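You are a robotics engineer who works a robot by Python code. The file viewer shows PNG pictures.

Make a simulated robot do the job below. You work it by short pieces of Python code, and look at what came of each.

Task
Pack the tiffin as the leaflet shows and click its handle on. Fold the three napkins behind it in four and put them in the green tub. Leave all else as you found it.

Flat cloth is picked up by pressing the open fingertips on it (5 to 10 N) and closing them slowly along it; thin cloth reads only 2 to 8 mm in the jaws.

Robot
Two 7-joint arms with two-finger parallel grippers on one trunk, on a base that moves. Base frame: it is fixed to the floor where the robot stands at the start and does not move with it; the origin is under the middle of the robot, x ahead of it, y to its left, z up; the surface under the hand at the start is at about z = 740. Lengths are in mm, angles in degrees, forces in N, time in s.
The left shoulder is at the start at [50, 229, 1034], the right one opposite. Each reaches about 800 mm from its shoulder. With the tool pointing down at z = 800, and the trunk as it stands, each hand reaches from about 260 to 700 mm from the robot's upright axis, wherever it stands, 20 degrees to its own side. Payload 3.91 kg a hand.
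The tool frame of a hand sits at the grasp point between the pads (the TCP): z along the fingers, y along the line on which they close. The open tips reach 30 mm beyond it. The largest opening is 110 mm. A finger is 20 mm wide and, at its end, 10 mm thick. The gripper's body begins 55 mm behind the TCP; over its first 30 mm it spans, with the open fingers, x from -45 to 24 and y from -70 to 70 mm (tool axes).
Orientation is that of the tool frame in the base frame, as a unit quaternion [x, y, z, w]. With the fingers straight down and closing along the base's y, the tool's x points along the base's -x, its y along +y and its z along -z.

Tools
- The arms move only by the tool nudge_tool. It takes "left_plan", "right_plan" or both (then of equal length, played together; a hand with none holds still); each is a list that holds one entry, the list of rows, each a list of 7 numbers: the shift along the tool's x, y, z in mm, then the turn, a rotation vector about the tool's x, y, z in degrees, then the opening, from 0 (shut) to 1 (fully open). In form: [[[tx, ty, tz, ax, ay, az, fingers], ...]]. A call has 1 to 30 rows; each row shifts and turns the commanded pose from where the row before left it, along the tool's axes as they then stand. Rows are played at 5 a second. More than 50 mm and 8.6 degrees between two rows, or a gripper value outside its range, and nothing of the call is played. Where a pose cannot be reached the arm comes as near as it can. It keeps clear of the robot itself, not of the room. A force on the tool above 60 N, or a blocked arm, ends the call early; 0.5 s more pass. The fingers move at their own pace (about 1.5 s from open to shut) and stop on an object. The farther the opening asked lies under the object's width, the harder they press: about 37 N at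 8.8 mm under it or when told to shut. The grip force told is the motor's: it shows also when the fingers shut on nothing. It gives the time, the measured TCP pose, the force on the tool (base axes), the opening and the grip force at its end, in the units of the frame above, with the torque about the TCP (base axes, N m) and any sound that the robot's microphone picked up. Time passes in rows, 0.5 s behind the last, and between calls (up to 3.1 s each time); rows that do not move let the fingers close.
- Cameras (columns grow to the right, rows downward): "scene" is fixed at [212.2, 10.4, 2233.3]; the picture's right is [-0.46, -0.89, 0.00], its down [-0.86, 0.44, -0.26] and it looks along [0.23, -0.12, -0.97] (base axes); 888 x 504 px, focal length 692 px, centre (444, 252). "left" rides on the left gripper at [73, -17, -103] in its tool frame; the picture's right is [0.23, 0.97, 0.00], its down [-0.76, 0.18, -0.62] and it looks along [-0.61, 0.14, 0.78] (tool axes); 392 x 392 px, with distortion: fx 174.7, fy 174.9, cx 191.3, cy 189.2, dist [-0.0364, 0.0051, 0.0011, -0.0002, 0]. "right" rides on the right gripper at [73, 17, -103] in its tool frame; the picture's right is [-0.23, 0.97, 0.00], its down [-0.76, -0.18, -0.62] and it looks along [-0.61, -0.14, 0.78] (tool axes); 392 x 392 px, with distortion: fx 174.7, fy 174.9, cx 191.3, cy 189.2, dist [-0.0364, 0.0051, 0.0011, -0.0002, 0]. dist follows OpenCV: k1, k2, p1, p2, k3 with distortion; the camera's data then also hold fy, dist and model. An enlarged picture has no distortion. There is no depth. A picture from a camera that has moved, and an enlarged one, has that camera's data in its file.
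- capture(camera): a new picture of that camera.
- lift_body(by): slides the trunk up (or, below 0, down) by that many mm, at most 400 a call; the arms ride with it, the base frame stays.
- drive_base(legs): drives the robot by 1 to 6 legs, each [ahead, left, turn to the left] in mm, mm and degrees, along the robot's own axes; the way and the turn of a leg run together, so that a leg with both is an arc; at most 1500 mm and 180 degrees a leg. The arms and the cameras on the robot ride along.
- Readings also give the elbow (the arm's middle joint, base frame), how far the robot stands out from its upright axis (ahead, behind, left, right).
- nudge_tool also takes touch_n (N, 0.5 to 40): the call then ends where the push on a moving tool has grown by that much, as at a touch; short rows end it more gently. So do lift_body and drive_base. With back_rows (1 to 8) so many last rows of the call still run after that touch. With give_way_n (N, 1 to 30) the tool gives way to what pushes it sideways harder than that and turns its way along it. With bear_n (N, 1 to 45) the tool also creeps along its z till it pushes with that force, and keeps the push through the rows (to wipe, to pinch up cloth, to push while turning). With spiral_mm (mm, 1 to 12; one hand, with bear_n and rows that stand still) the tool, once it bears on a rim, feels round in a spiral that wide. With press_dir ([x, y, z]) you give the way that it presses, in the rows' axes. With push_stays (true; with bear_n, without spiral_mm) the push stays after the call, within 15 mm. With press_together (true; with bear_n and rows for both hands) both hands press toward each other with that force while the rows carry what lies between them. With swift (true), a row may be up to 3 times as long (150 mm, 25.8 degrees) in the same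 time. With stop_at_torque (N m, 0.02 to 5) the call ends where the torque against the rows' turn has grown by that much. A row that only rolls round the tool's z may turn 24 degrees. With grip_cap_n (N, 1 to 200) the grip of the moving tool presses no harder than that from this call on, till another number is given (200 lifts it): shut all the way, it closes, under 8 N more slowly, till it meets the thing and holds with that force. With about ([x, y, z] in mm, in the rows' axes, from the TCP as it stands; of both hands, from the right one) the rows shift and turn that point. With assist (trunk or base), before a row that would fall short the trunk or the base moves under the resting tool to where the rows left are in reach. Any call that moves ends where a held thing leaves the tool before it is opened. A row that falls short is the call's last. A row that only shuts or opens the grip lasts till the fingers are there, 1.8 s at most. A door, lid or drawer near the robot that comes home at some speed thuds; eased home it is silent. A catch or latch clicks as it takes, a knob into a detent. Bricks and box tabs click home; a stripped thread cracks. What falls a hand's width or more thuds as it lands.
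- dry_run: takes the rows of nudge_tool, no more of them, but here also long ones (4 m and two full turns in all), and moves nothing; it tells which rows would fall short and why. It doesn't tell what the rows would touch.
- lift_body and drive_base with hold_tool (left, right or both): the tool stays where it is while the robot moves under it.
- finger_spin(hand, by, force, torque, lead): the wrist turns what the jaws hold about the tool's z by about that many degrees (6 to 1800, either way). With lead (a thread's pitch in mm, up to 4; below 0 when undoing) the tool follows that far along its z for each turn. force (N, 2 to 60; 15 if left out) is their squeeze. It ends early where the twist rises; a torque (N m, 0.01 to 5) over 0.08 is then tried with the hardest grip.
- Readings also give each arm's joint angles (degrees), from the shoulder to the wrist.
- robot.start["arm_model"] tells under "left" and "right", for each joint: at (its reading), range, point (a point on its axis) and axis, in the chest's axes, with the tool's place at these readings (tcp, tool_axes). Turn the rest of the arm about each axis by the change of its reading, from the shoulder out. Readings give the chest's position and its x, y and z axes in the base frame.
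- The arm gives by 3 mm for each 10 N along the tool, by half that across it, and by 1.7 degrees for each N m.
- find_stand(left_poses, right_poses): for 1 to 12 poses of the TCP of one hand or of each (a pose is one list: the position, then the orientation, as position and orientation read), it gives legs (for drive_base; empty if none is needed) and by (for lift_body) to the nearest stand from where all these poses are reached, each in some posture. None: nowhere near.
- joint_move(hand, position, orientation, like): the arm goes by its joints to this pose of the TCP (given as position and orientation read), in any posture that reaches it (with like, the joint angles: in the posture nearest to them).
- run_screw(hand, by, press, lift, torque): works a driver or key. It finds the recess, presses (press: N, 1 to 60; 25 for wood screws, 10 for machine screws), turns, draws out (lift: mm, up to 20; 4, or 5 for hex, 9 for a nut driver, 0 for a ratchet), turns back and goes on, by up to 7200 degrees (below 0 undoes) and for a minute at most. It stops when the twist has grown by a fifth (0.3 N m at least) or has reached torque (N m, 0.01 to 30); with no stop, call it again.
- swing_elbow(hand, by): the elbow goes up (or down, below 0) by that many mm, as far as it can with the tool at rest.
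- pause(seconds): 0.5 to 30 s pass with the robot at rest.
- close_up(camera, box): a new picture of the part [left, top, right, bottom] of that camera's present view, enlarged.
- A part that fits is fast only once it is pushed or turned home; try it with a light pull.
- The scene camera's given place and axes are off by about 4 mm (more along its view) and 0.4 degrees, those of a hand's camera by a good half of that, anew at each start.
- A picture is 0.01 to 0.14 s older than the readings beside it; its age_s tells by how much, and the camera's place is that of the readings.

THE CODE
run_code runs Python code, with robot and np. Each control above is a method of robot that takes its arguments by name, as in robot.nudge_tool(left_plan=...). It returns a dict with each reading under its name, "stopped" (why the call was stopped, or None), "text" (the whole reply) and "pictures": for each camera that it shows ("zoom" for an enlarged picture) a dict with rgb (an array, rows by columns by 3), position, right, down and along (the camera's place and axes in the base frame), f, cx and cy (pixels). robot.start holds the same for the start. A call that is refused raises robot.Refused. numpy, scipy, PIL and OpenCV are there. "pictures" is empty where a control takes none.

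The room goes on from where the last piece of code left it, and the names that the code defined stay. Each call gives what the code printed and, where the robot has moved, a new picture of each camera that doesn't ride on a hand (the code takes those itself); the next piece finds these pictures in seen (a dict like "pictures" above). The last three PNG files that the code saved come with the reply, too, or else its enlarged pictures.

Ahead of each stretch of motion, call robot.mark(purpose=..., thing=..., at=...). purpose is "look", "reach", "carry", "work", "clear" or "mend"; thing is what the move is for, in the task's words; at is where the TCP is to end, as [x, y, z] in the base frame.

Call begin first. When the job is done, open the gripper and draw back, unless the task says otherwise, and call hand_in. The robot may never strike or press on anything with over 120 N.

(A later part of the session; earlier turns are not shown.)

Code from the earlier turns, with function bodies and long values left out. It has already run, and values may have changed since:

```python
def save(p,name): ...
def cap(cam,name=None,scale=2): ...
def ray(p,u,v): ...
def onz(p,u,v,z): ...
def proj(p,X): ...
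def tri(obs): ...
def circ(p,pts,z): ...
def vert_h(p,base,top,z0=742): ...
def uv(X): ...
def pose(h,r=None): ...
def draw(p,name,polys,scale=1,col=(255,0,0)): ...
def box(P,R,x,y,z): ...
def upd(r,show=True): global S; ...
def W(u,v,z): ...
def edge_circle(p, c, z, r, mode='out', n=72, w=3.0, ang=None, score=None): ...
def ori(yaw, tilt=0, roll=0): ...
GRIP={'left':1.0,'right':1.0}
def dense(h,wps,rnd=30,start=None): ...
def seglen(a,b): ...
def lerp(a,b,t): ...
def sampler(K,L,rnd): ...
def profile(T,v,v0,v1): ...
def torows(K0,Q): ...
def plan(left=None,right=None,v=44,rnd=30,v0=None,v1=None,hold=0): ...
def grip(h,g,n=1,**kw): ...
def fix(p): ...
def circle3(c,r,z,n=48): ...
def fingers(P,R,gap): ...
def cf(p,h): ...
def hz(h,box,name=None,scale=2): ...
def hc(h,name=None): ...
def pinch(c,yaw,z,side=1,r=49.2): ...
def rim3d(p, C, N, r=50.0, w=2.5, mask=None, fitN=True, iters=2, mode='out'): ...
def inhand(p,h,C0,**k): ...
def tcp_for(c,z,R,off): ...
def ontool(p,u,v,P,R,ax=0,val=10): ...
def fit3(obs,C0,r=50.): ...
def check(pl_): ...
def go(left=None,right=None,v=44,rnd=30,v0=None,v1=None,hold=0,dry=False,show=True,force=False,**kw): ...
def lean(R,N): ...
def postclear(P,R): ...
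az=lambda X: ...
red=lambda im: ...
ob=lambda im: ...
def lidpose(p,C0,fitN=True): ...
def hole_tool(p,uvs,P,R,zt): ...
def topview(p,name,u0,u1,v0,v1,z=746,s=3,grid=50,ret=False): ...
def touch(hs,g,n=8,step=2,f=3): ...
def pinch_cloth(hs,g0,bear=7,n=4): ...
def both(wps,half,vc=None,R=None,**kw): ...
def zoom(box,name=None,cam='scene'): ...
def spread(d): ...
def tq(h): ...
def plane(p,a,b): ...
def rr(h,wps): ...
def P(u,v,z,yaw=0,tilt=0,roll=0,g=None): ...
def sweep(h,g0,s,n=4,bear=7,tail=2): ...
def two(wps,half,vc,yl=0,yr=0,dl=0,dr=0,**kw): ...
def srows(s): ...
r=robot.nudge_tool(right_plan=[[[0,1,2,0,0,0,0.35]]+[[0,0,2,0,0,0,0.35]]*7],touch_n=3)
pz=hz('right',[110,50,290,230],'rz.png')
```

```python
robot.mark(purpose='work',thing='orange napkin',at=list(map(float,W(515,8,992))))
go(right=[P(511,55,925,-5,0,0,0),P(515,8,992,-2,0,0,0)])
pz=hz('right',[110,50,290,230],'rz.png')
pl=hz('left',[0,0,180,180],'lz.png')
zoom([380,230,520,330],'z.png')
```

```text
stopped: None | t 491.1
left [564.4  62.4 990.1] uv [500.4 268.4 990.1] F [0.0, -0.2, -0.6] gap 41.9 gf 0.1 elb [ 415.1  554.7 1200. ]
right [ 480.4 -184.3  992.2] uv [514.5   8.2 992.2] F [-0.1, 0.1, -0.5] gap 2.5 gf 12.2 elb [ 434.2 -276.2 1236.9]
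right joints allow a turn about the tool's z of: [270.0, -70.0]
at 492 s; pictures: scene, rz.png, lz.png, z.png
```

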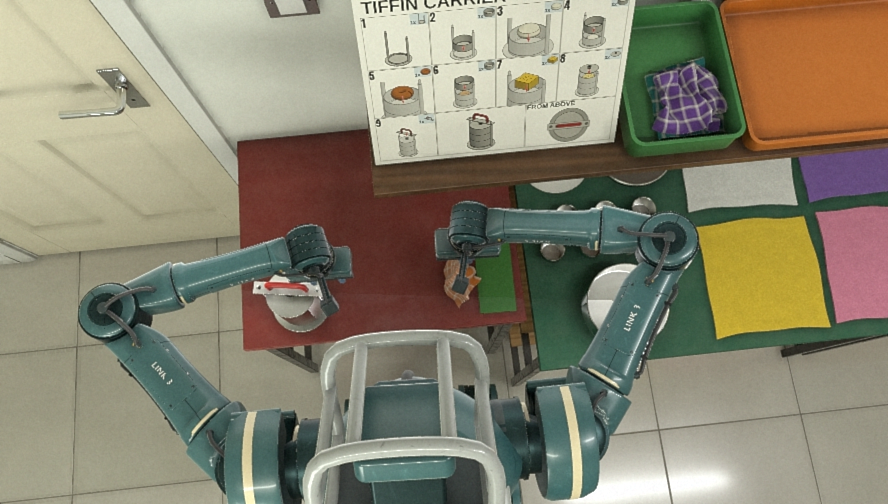

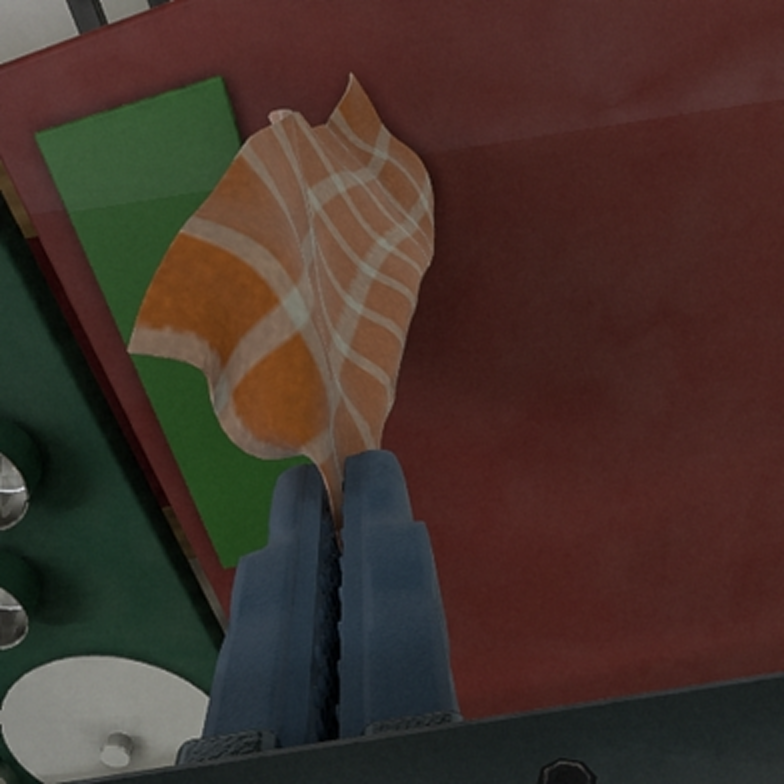

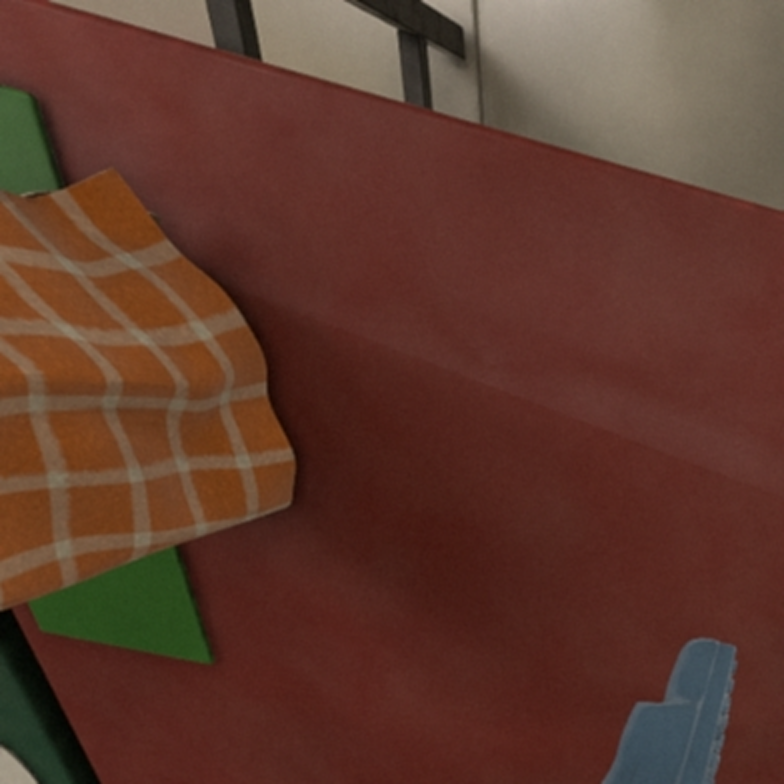

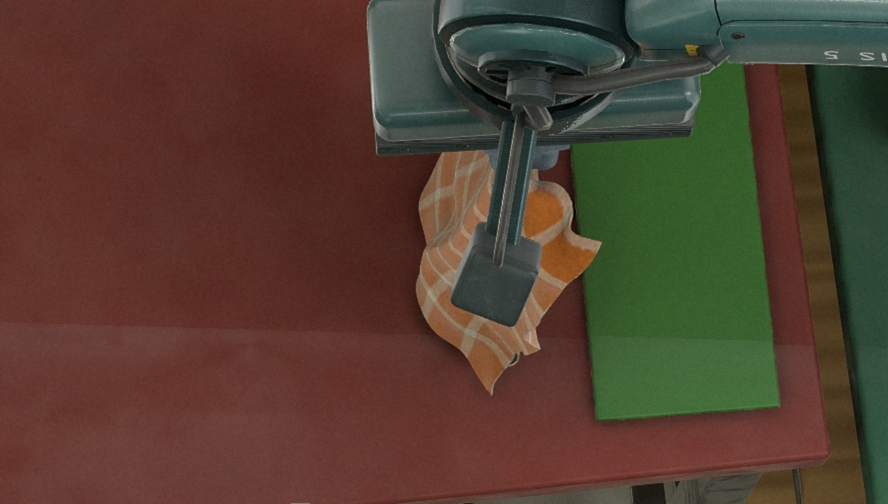

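```python
ps=zoom([380,230,520,330],'z.png')
X,e=tri([(pz,352/2,73/2),(pl,110/2,168/2),(ps,492,394)]); print('near',uv(X),e)
for q in [(420,205),(417,285)]:
    X,e=tri([(pl,292/2,503/2),(ps,*q)]); print('far',q,uv(X),e)
    X,e=tri([(pl,296/2,460/2),(ps,*q)]); print('far2',q,uv(X),e)
    X,e=tri([(pl,265/2,360/2),(ps,*q)]); print('mid',q,uv(X),e)
for z in (746,760):
    print(z,[uv(onz(pl,a/2,b/2,z)).round() for a,b in [(110,168),(240,300),(266,380),(296,460),(292,503)]])
```

```text
near [455.6  27.9 789.7] [3.3, 0.6, 3.1]
far (420, 205) [548.   54.6 780.9] [5.8, 5.8]
far2 (420, 205) [543.2  52.4 767.6] [2.3, 2.3]
mid (420, 205) [522.7  53.2 779.5] [19.3, 19.3]
far (417, 285) [524.1  64.2 800.9] [21.4, 21.4]
far2 (417, 285) [521.   60.7 783.2] [14.0, 14.0]
mid (417, 285) [504.7  57.7 782.4] [2.5, 2.5]
746 [array([460.,  -4., 746.]), array([492.,  31., 746.]), array([518.,  34., 746.]), array([548.,  39., 746.]), array([568.,  33., 746.])]
760 [array([459.,   6., 760.]), array([489.,  40., 760.]), array([515.,  43., 760.]), array([543.,  48., 760.]), array([562.,  42., 760.])]
at 494 s; pictures: z.png
```

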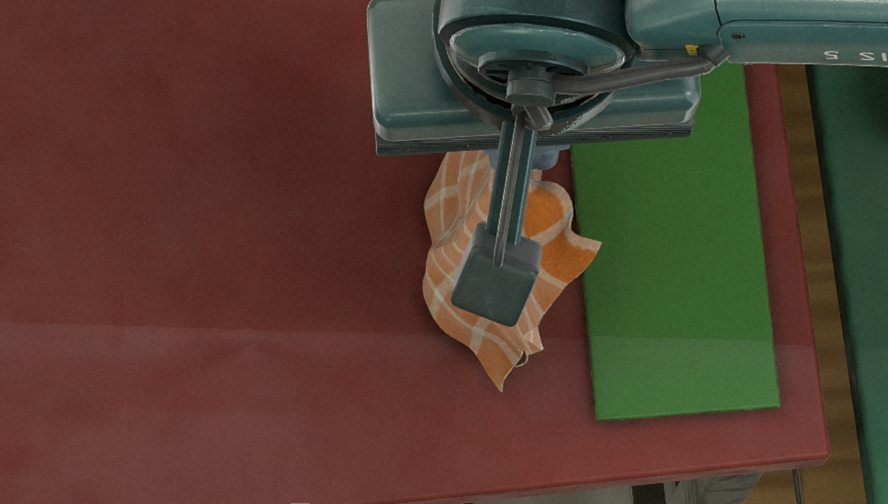

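```python
pz=hz('right',[110,50,290,230],'rz.png')
pl=hz('left',[0,20,110,130],'lz.png')
ps=zoom([420,250,500,320],'z.png')
```

```text
at 494 s; pictures: rz.png, lz.png, z.png
```

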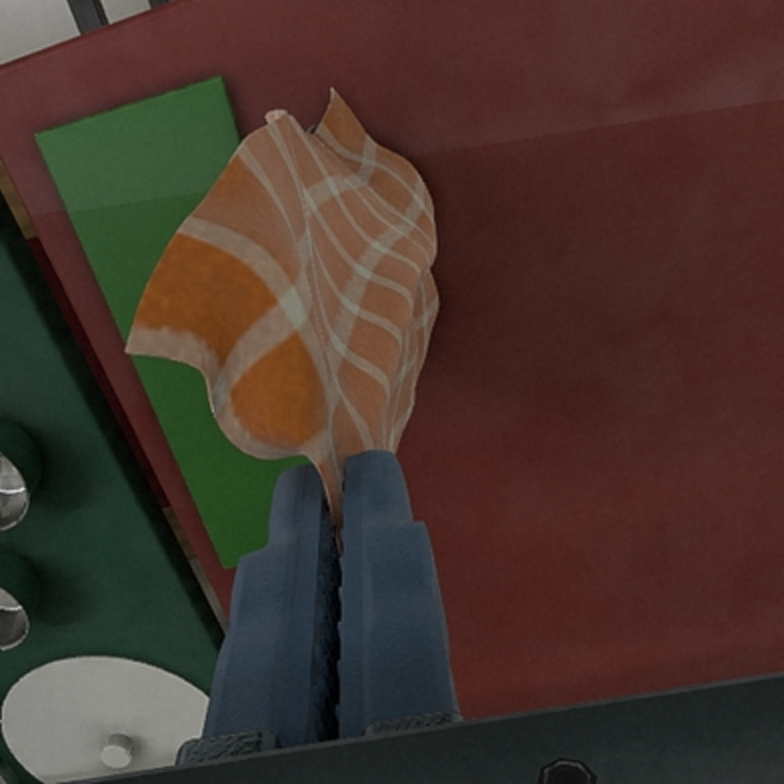

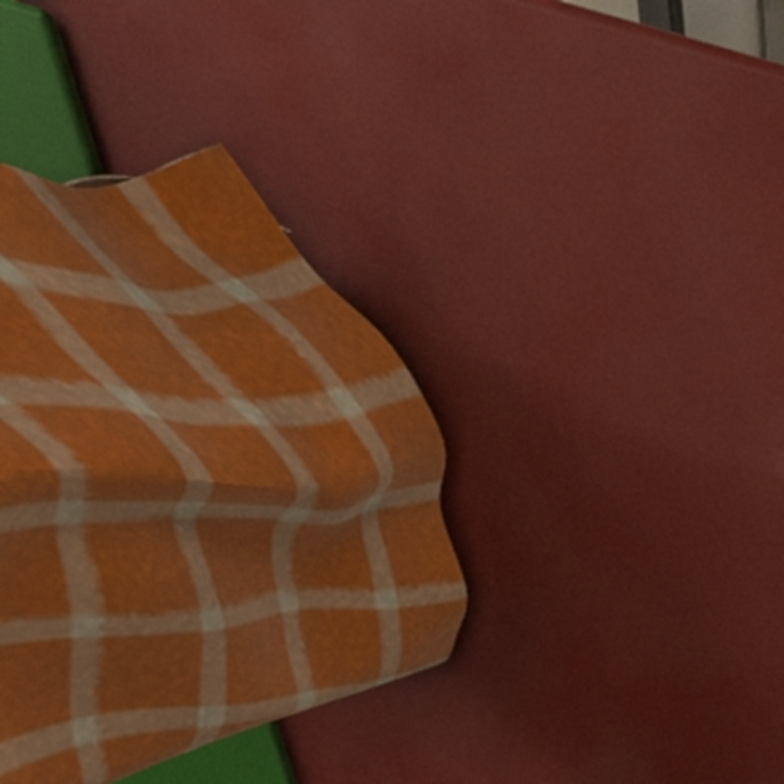

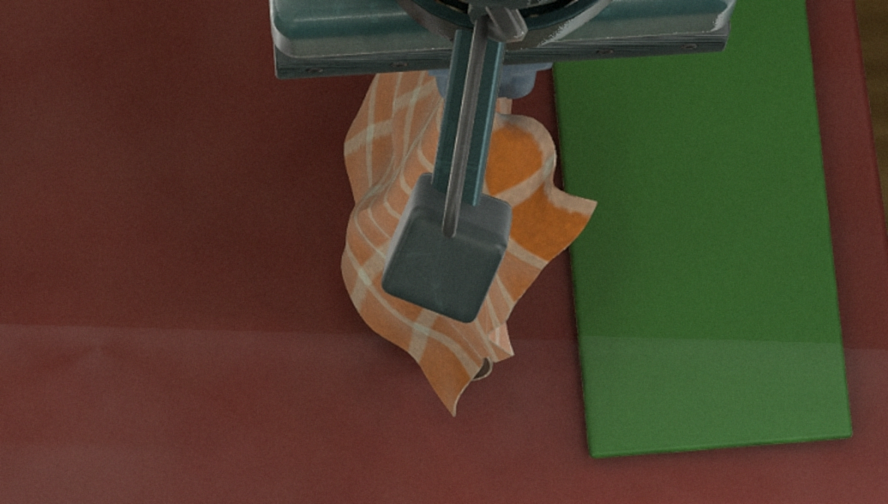

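```python
X,e=tri([(pz,332/2,88/2),(pl,220/2,145/2),(ps,454,417)]); print('near',uv(X),e)
X,e=tri([(pl,466/2,590/2),(ps,345,150)]); print('far2',uv(X),e)
X,e=tri([(pl,440/2,490/2),(ps,356,205)]); print('mid',uv(X),e)
X,e=tri([(pl,410/2,375/2),(ps,342,258)]); print('mid2',uv(X),e)
X,e=tri([(pz,127/2,351/2),(ps,597,202)]); print('topcorner',uv(X),e)
X,e=tri([(pz,275/2,112/2),(ps,513,355)]); print('kink',uv(X),e)
```

```text
near [458.8  21.3 768.5] [5.2, 0.3, 5.0]
far2 [543.5  50.2 763.8] [2.3, 2.3]
mid [523.3  48.5 763.6] [5.1, 5.1]
mid2 [500.3  55.2 778.3] [8.9, 8.9]
topcorner [ 467.1   -5.7 1002.2] [2.0, 2.0]
kink [450.4  12.3 911.8] [2.5, 2.5]
at 494 s; pictures: none, as the robot has not moved
```

```python
robot.mark(purpose='work',thing='orange napkin',at=list(map(float,W(520,150,874))))
go(right=[P(517,24,976,-3,0,0,0),P(519,64,964,-3,0,0,0),P(520,104,946,-3,0,0,0),P(520,136,914,-3,0,0,0),P(520,150,874,-3,0,0,0)],v=32)
pz=hz('right',[60,30,290,260],'rz.png')
ps=zoom([370,240,500,330],'z.png')
topview(ps,'tv.png',430,610,-30,230,z=746,s=4,grid=20)
```

```text
stopped: None | t 496.3
left [564.4  62.4 989.9] uv [500.4 268.4 989.9] F [0.2, -0.3, -0.4] gap 41.9 gf 0.0 elb [ 415.1  554.7 1200. ]
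right [538.6 -54.  873.2] uv [519.9 150.8 873.2] F [-0.2, 0.1, -0.2] gap 2.5 gf 12.7 elb [ 488.  -130.5 1164.9]
right joints allow a turn about the tool's z of: [290.0, -80.0]
at 496 s; pictures: scene, rz.png, z.png, tv.png
```

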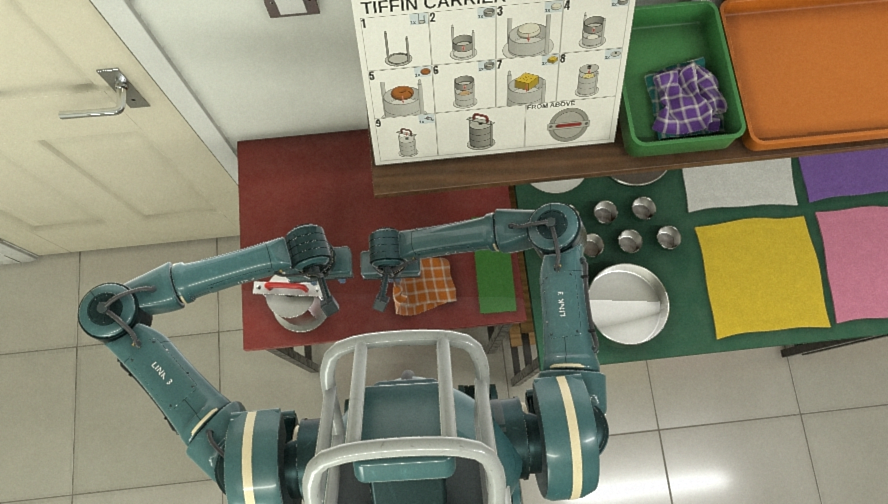

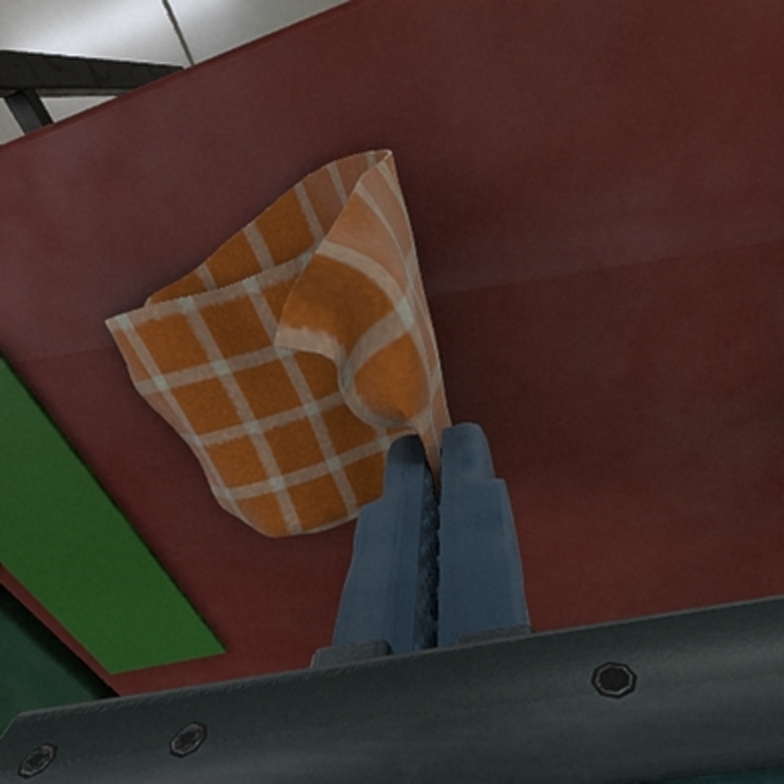

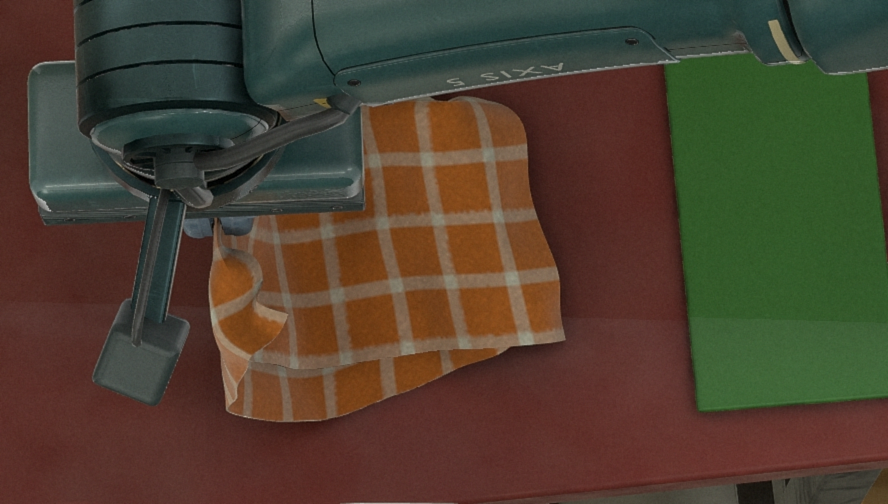

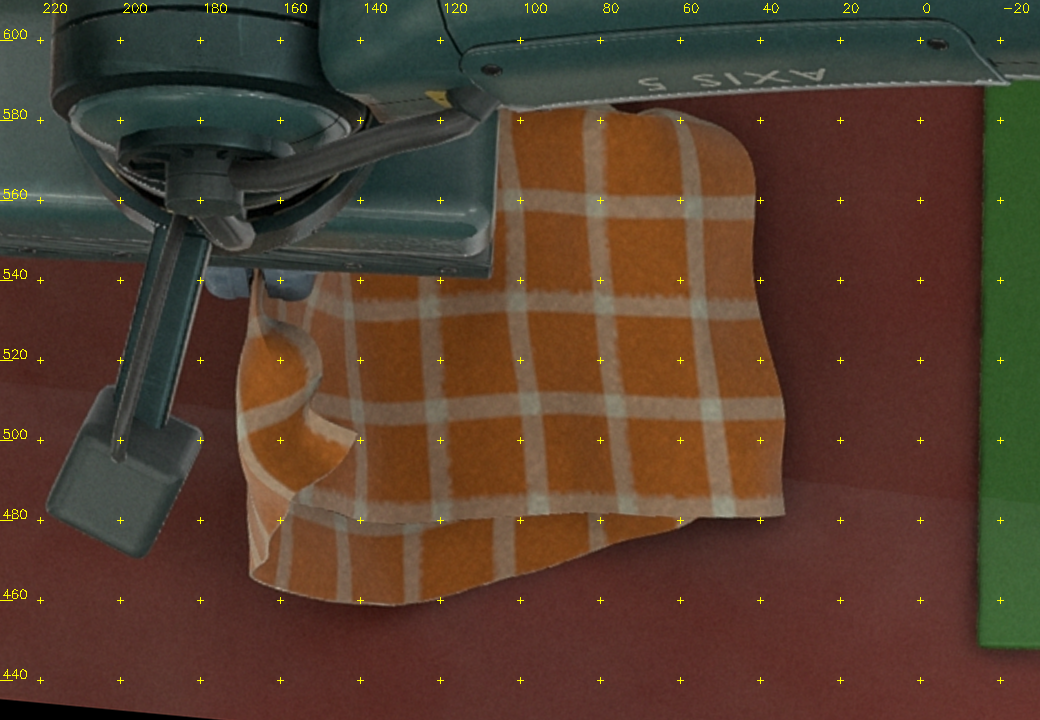

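```python
robot.mark(purpose='work',thing='orange napkin',at=list(map(float,W(533,81,787))))
go(right=[P(524,132,842,-1,0,0,0),P(529,98,820,1,0,0,0),P(533,74,805,3,0,-0.5,0),P(533,81,788,3,0,-1,0)],v=30)
pz=hz('right',[90,50,290,250],'rz.png')
pl=hz('left',[0,30,160,190],'lz.png')
topview(pz,'tv.png',440,600,0,200,z=748,s=5,grid=20)
```

```text
stopped: None | t 498.2
left [564.4  62.4 989.9] uv [500.4 268.4 989.9] F [0.3, 0.1, -0.3] gap 41.9 gf 0.1 elb [ 415.1  554.7 1200. ]
right [ 524.7 -124.7  788.5] uv [533.4  80.  788.5] F [0.0, 0.6, -0.1] gap 2.5 gf 12.2 elb [ 475.  -171.2 1127.1]
right joints allow a turn about the tool's z of: [310.0, -70.0]
at 498 s; pictures: scene, rz.png, lz.png, tv.png
```

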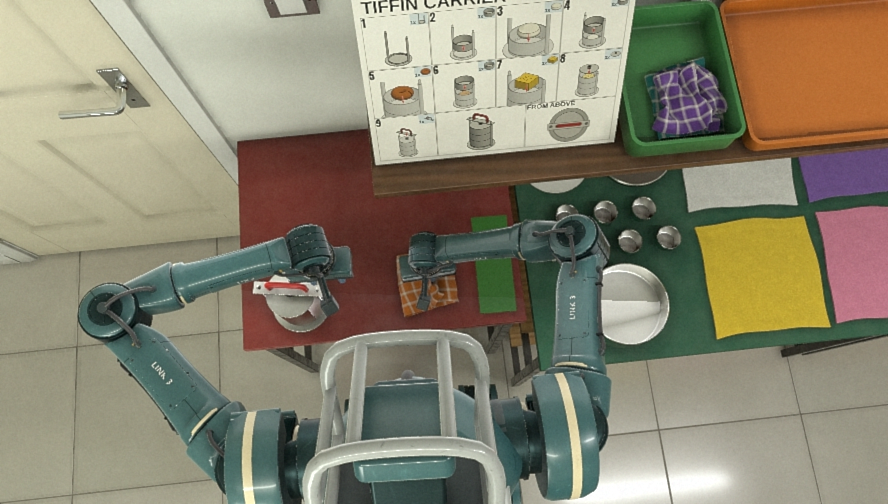

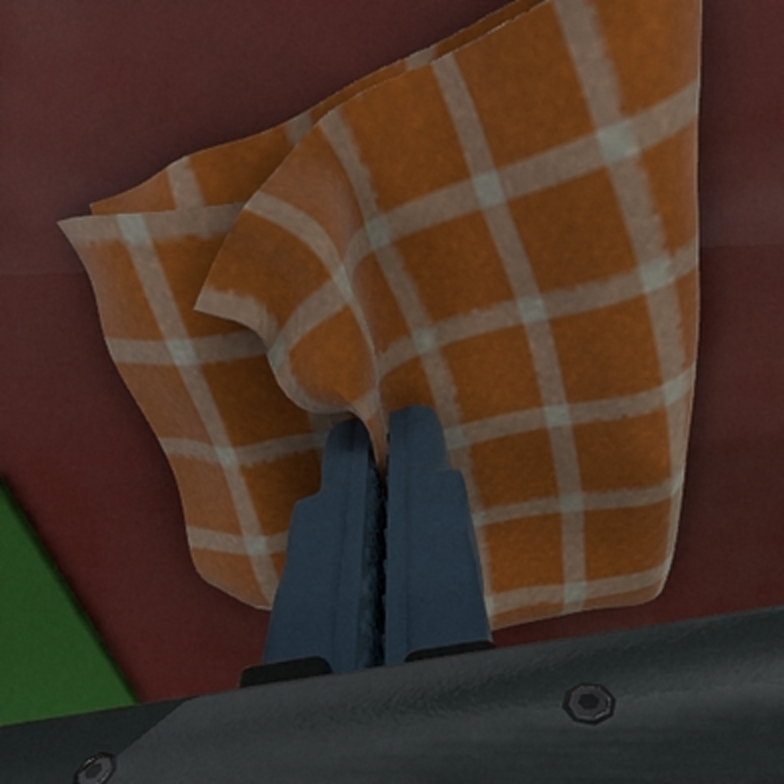

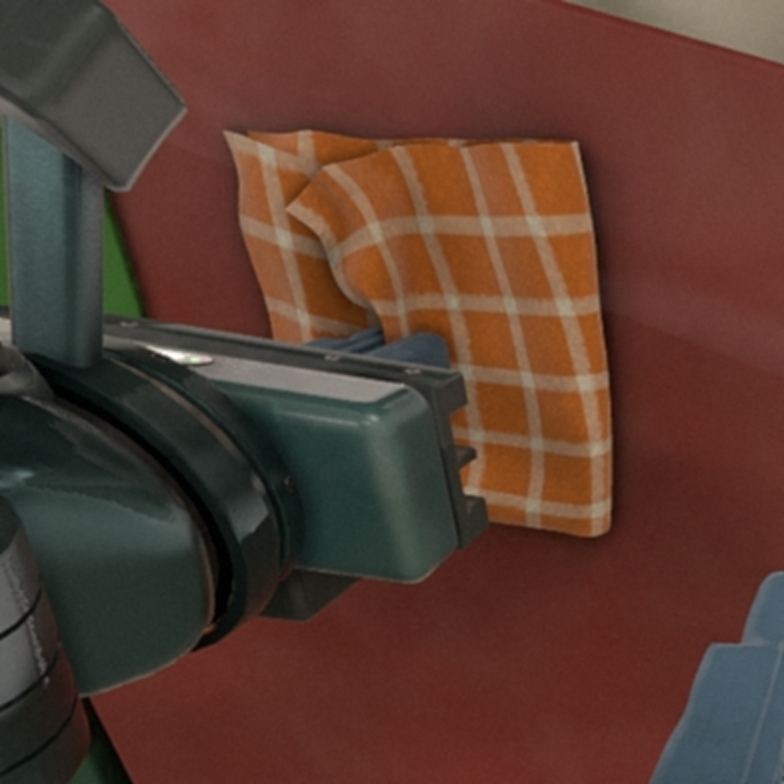

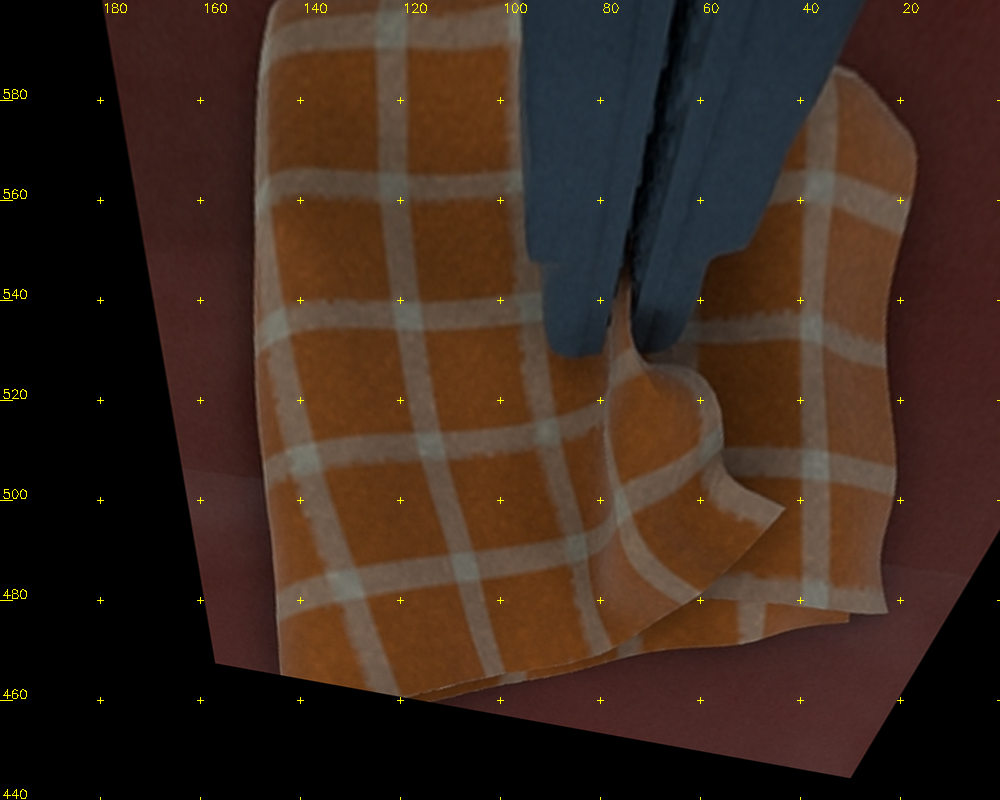

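```python
robot.mark(purpose='work',thing='orange napkin',at=list(map(float,W(533,63,778))))
go(right=[P(533,62,791,3,0,-1,0),P(533,63,786,3,0,-1,0)],v=12)
pz=hz('right',[90,50,290,250],'rz.png')
topview(pz,'tv.png',440,600,0,200,z=748,s=5,grid=20)
```

```text
stopped: None | t 499.3
left [564.4  62.4 989.9] uv [500.4 268.4 989.9] F [0.4, -0.2, -0.5] gap 41.9 gf 0.1 elb [ 415.1  554.7 1200. ]
right [ 518.1 -140.6  786. ] uv [533.2  62.8 786. ] F [0.1, 0.4, 1.2] gap 2.5 gf 12.2 elb [ 471.  -185.7 1129.1]
right joints allow a turn about the tool's z of: [310.0, -70.0]
at 499 s; pictures: scene, rz.png, tv.png
```

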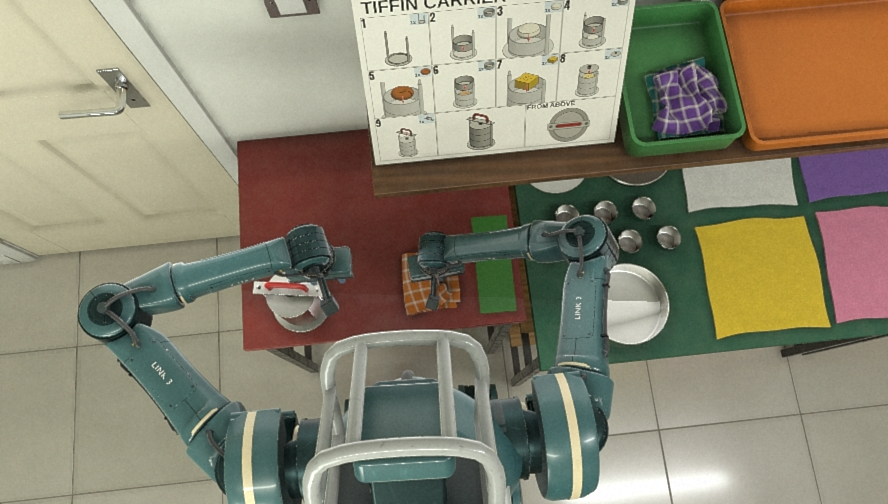

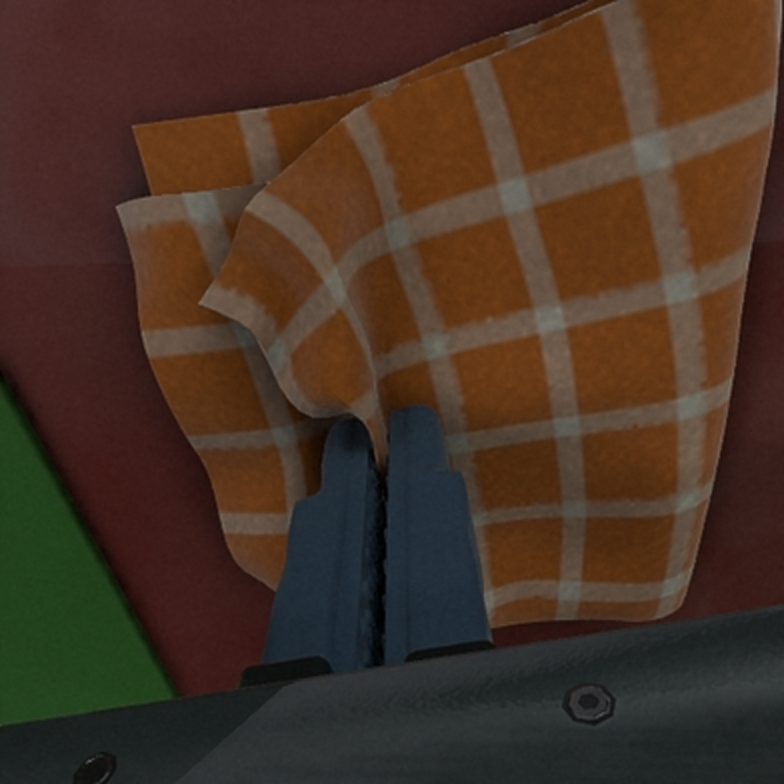

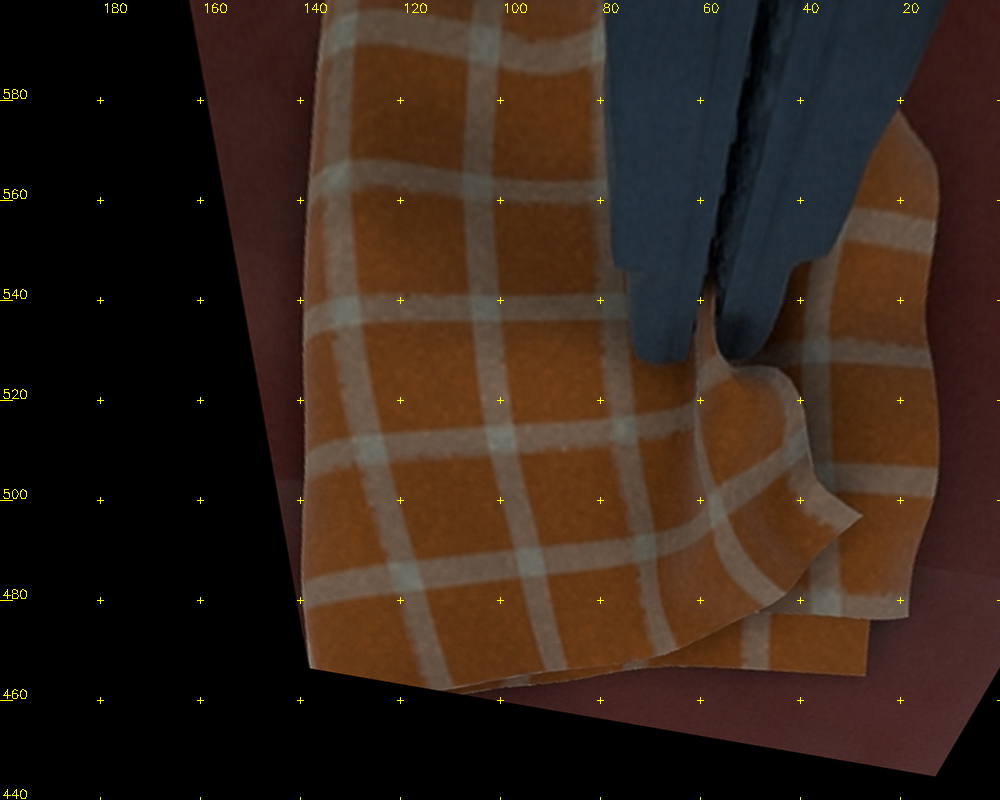

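```python
robot.mark(purpose='work',thing='orange napkin',at=list(map(float,W(533,45,779))))
touch('right',0,n=8,step=2,f=3)
print(tq('right'))
pz=hz('right',[90,50,290,250],'rz.png')
print(spread({'right':(0,0.33,-1)}))
```

```text
stopped: stopped in row 3 (right hand): the force on the tool changed by as much as was asked; the commanded pose now lies on the row's line, as far along as the tool got | t 500.5
left [564.4  62.4 989.9] uv [500.4 268.4 989.9] F [0.1, 0.1, -0.4] gap 41.9 gf 0.1 elb [ 415.1  554.7 1200. ]
right [ 518.5 -140.2  785.4] uv [533.4  63.3 785.4] F [0.0, -0.1, -0.1] gap 2.5 gf 12.4 elb [ 472.1 -185.4 1127.9]
right joints allow a turn about the tool's z of: [310.0, -70.0] stopped in row 3 (right hand): the force on the tool changed by as much as was asked; the commanded pose now lies on the row's line, as far along as the tool got
Tu 0.004 Tv -0.009 Fz -0.1
{'right_plan': [[[0, 0, 0, 0, 0, 0, 0], [0, -6.050000000000001, 0, 0, 0, 0, 0.11], [0, -6.050000000000001, 0, 0, 0, 0, 0.22], [0, -6.050000000000001, 0, 0, 0, 0, 0.33]]]}
at 500 s; pictures: scene, rz.png
```

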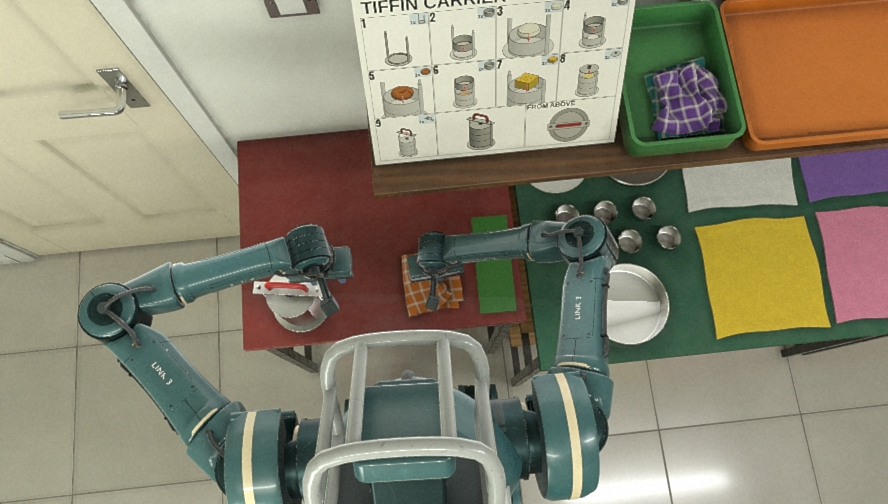

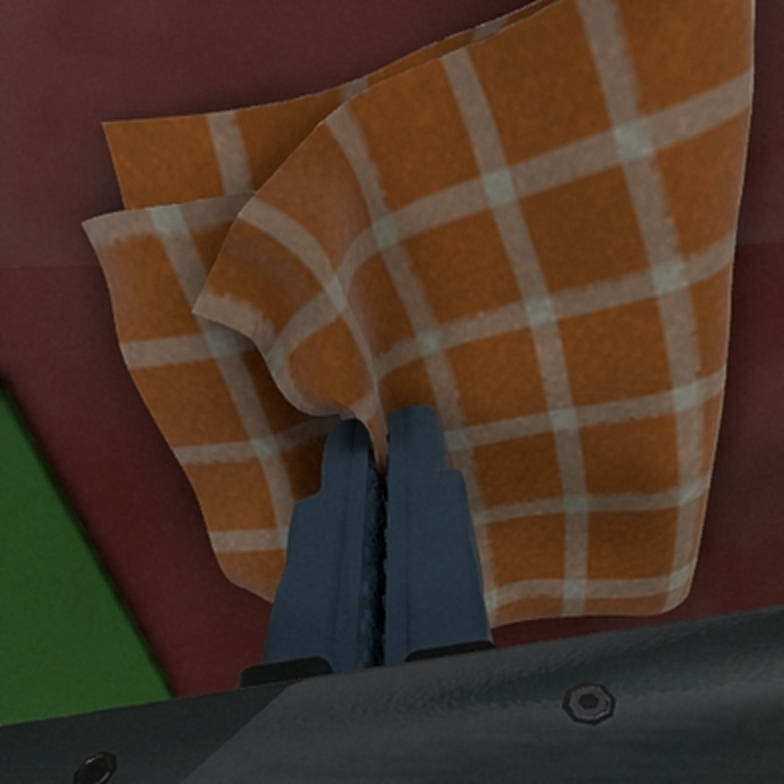

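```python
robot.mark(purpose='work',thing='orange napkin',at=list(map(float,W(533,45,779))))
rows=[[0,0,0,0,0,0,0]]*3+[[0,-6.05,0,0,0,0,g] for g in (0.11,0.22,0.33)]
r=robot.nudge_tool(right_plan=[rows],bear_n=5); upd(r); GRIP['right']=0.33
print(tq('right'))
pz=hz('right',[90,50,290,250],'rz.png')
topview(pz,'tv.png',440,600,-20,180,z=748,s=5,grid=20)
```

```text
stopped: None | t 502.2
left [564.4  62.4 989.9] uv [500.4 268.4 989.9] F [0.2, 0.1, -0.4] gap 41.9 gf 0.0 elb [ 415.1  554.7 1200. ]
right [ 512.6 -157.2  780. ] uv [534.2  45.3 780. ] F [-0.1, 0.7, -0.6] gap 36.6 gf 0.1 elb [ 468.  -198.7 1128.1]
right joints allow a turn about the tool's z of: [310.0, -70.0]
Tu -0.117 Tv -0.058 Fz -0.6
at 502 s; pictures: scene, rz.png, tv.png
```

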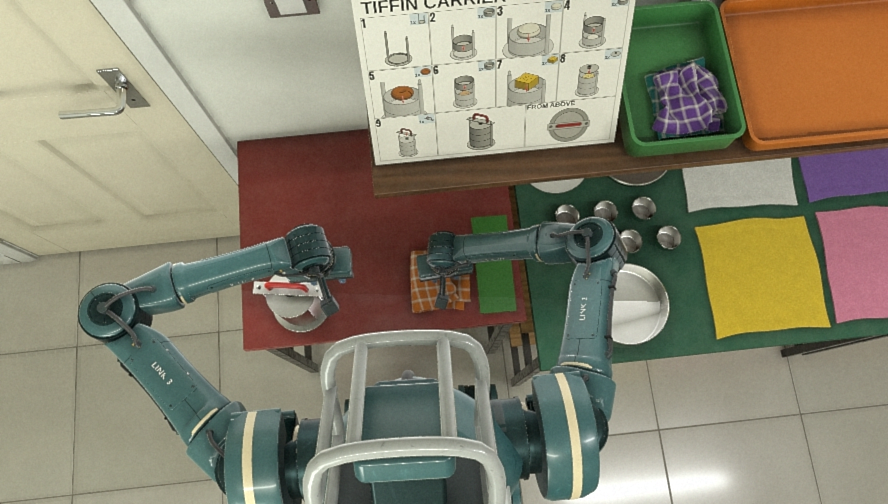

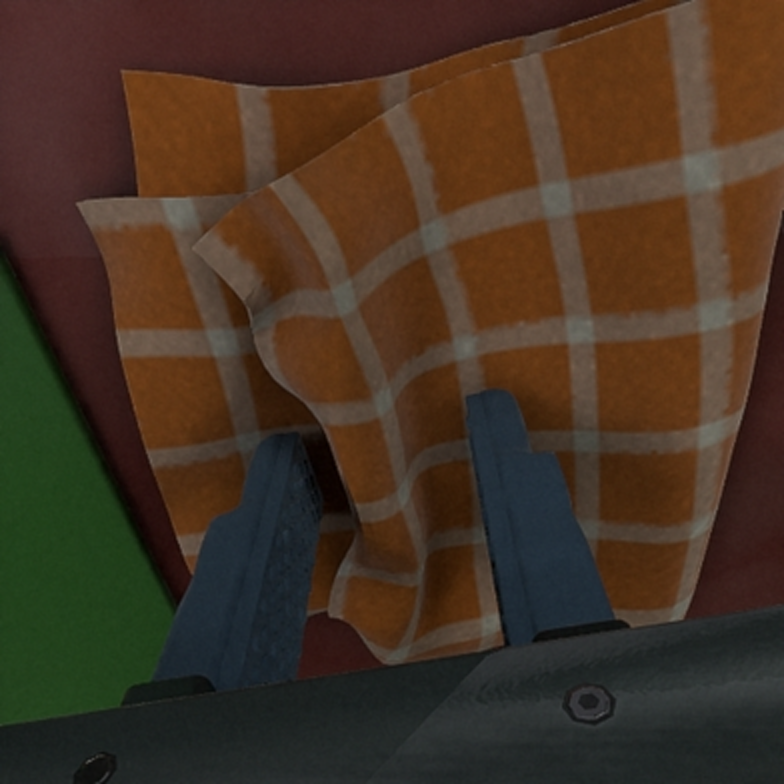

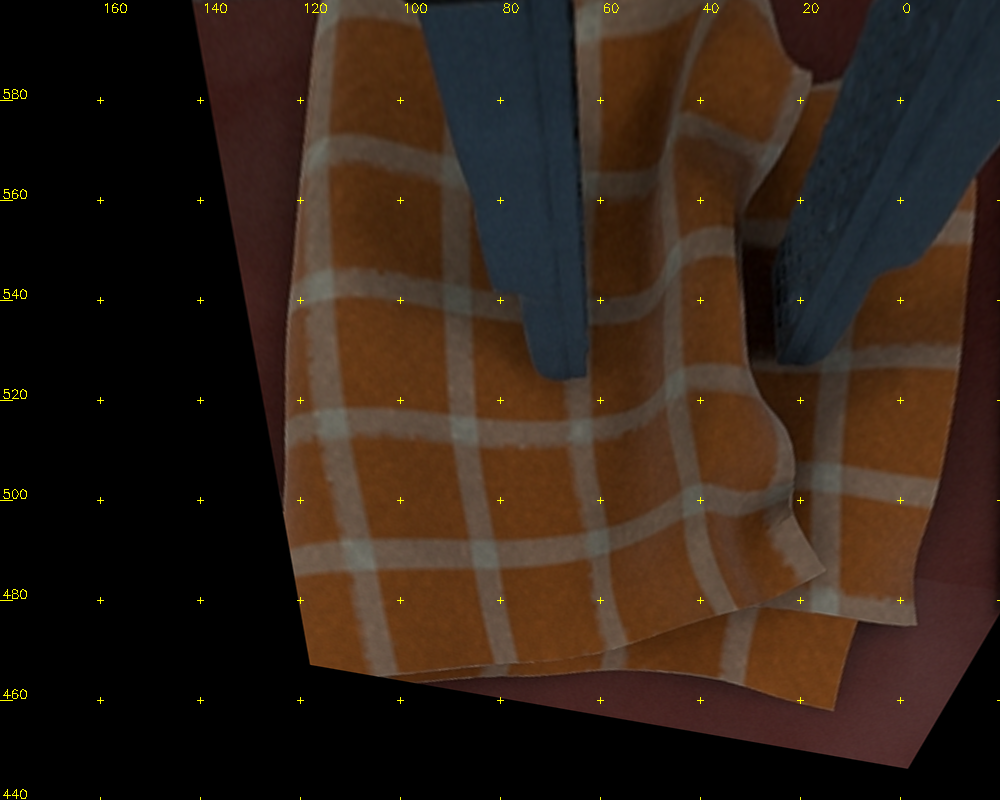

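```python
robot.mark(purpose='reach',thing='orange napkin',at=list(map(float,W(527,105,808))))
go(right=[P(534,46,808,3,0,-1,0.34),P(530,78,816,0,0,-2,0.37),P(527,105,808,-3,0,-2.5,0.38)],v=30,rnd=15)
pz=hz('right',[70,20,300,250],'rz.png')
pl=hz('left',[0,30,160,190],'lz.png')
topview(pz,'tv.png',440,610,-30,170,z=750,s=5,grid=20)
```

```text
stopped: None | t 503.6
left [564.5  62.4 989.9] uv [500.5 268.4 989.9] F [0.2, 0.1, 0.0] gap 41.9 gf 0.0 elb [ 415.1  554.7 1200. ]
right [528.4 -98.8 807.5] uv [527.1 105.4 807.5] F [-0.1, 0.4, -0.7] gap 40.9 gf 0.0 elb [ 479.9 -150.9 1132. ]
right joints allow a turn about the tool's z of: [300.0, -80.0]
at 504 s; pictures: scene, rz.png, lz.png, tv.png
```

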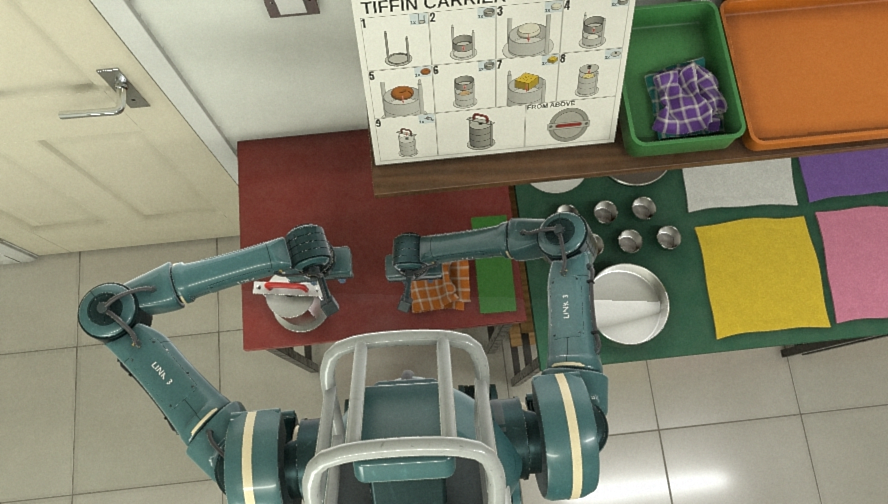

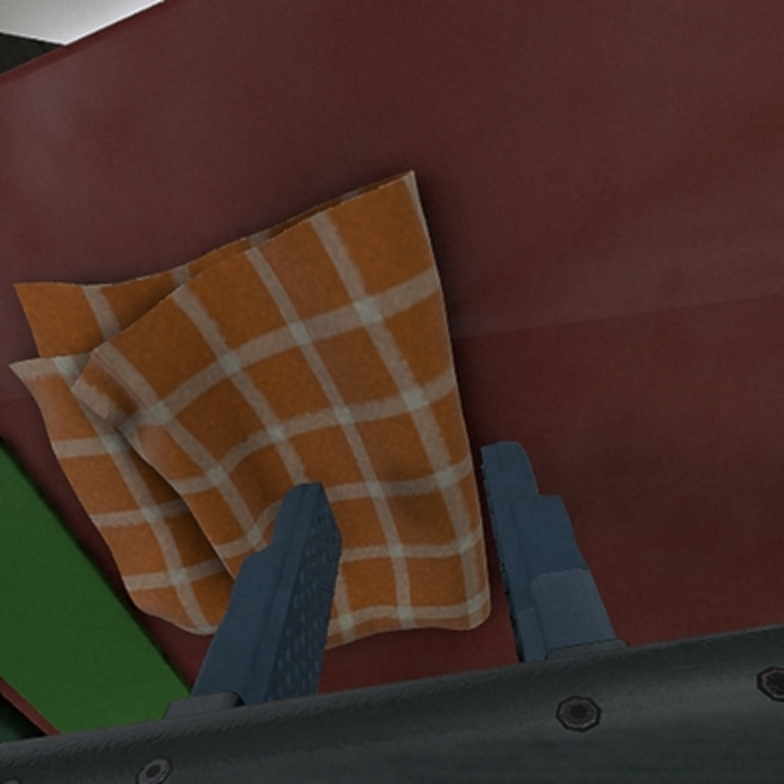

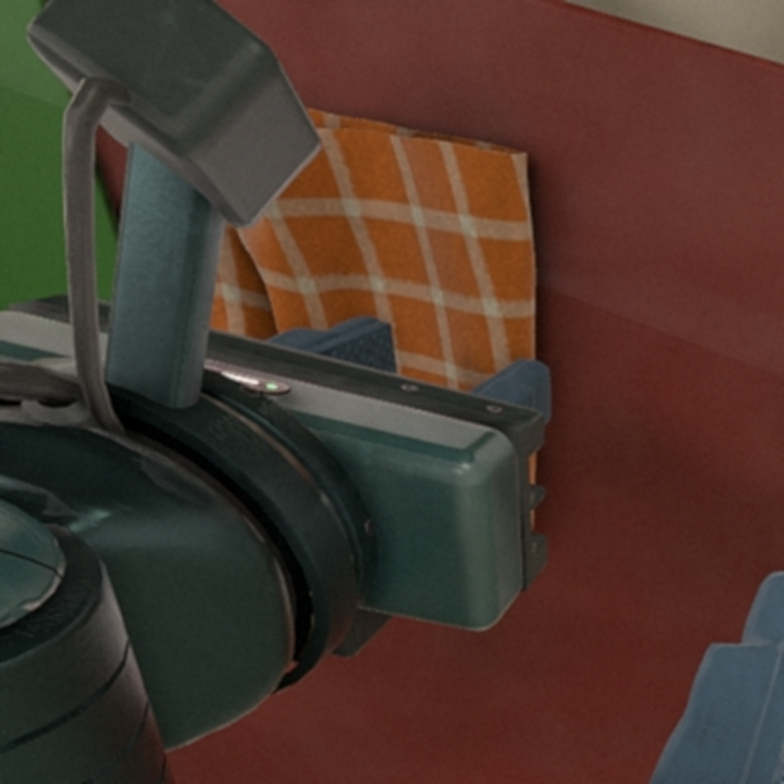

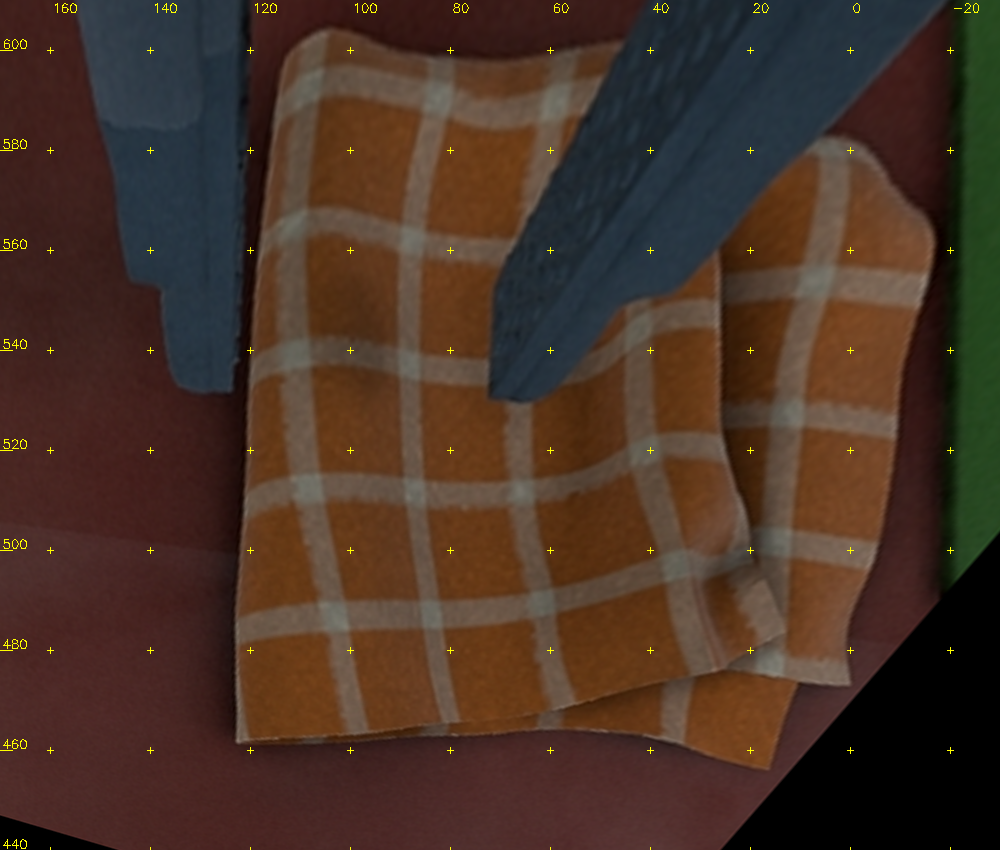

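```python
robot.mark(purpose='reach',thing='orange napkin',at=list(map(float,W(529,109,778))))
go(right=[P(529,109,797,-3,0,-2.5,0.38),P(529,109,787,-3,0,-2.5,0.38)],v=14,show=False)
touch('right',0.38,n=8,step=2,f=4)
print(tq('right'))
pz=hz('right',[70,20,300,250],'rz.png')
topview(pz,'tv.png',440,610,-30,170,z=750,s=5,grid=20)
```

```text
stopped: stopped in row 8 (right hand): the force on the tool changed by as much as was asked; the commanded pose now lies on the row's line, as far along as the tool got | t 506.8
left [564.3  62.4 989.9] uv [500.3 268.3 989.9] F [0.2, 0.1, -0.1] gap 41.9 gf 0.0 elb [ 415.1  554.7 1200. ]
right [531.  -96.7 776.1] uv [528.8 108.3 776.1] F [-0.1, 0.0, 0.8] gap 40.9 gf 0.0 elb [ 476.7 -140.3 1111.9]
right joints allow a turn about the tool's z of: [300.0, -80.0] stopped in row 8 (right hand): the force on the tool changed by as much as was asked; the commanded pose now lies on the row's line, as far along as the tool got
Tu -0.052 Tv -0.032 Fz 0.8
at 507 s; pictures: scene, rz.png, tv.png
```

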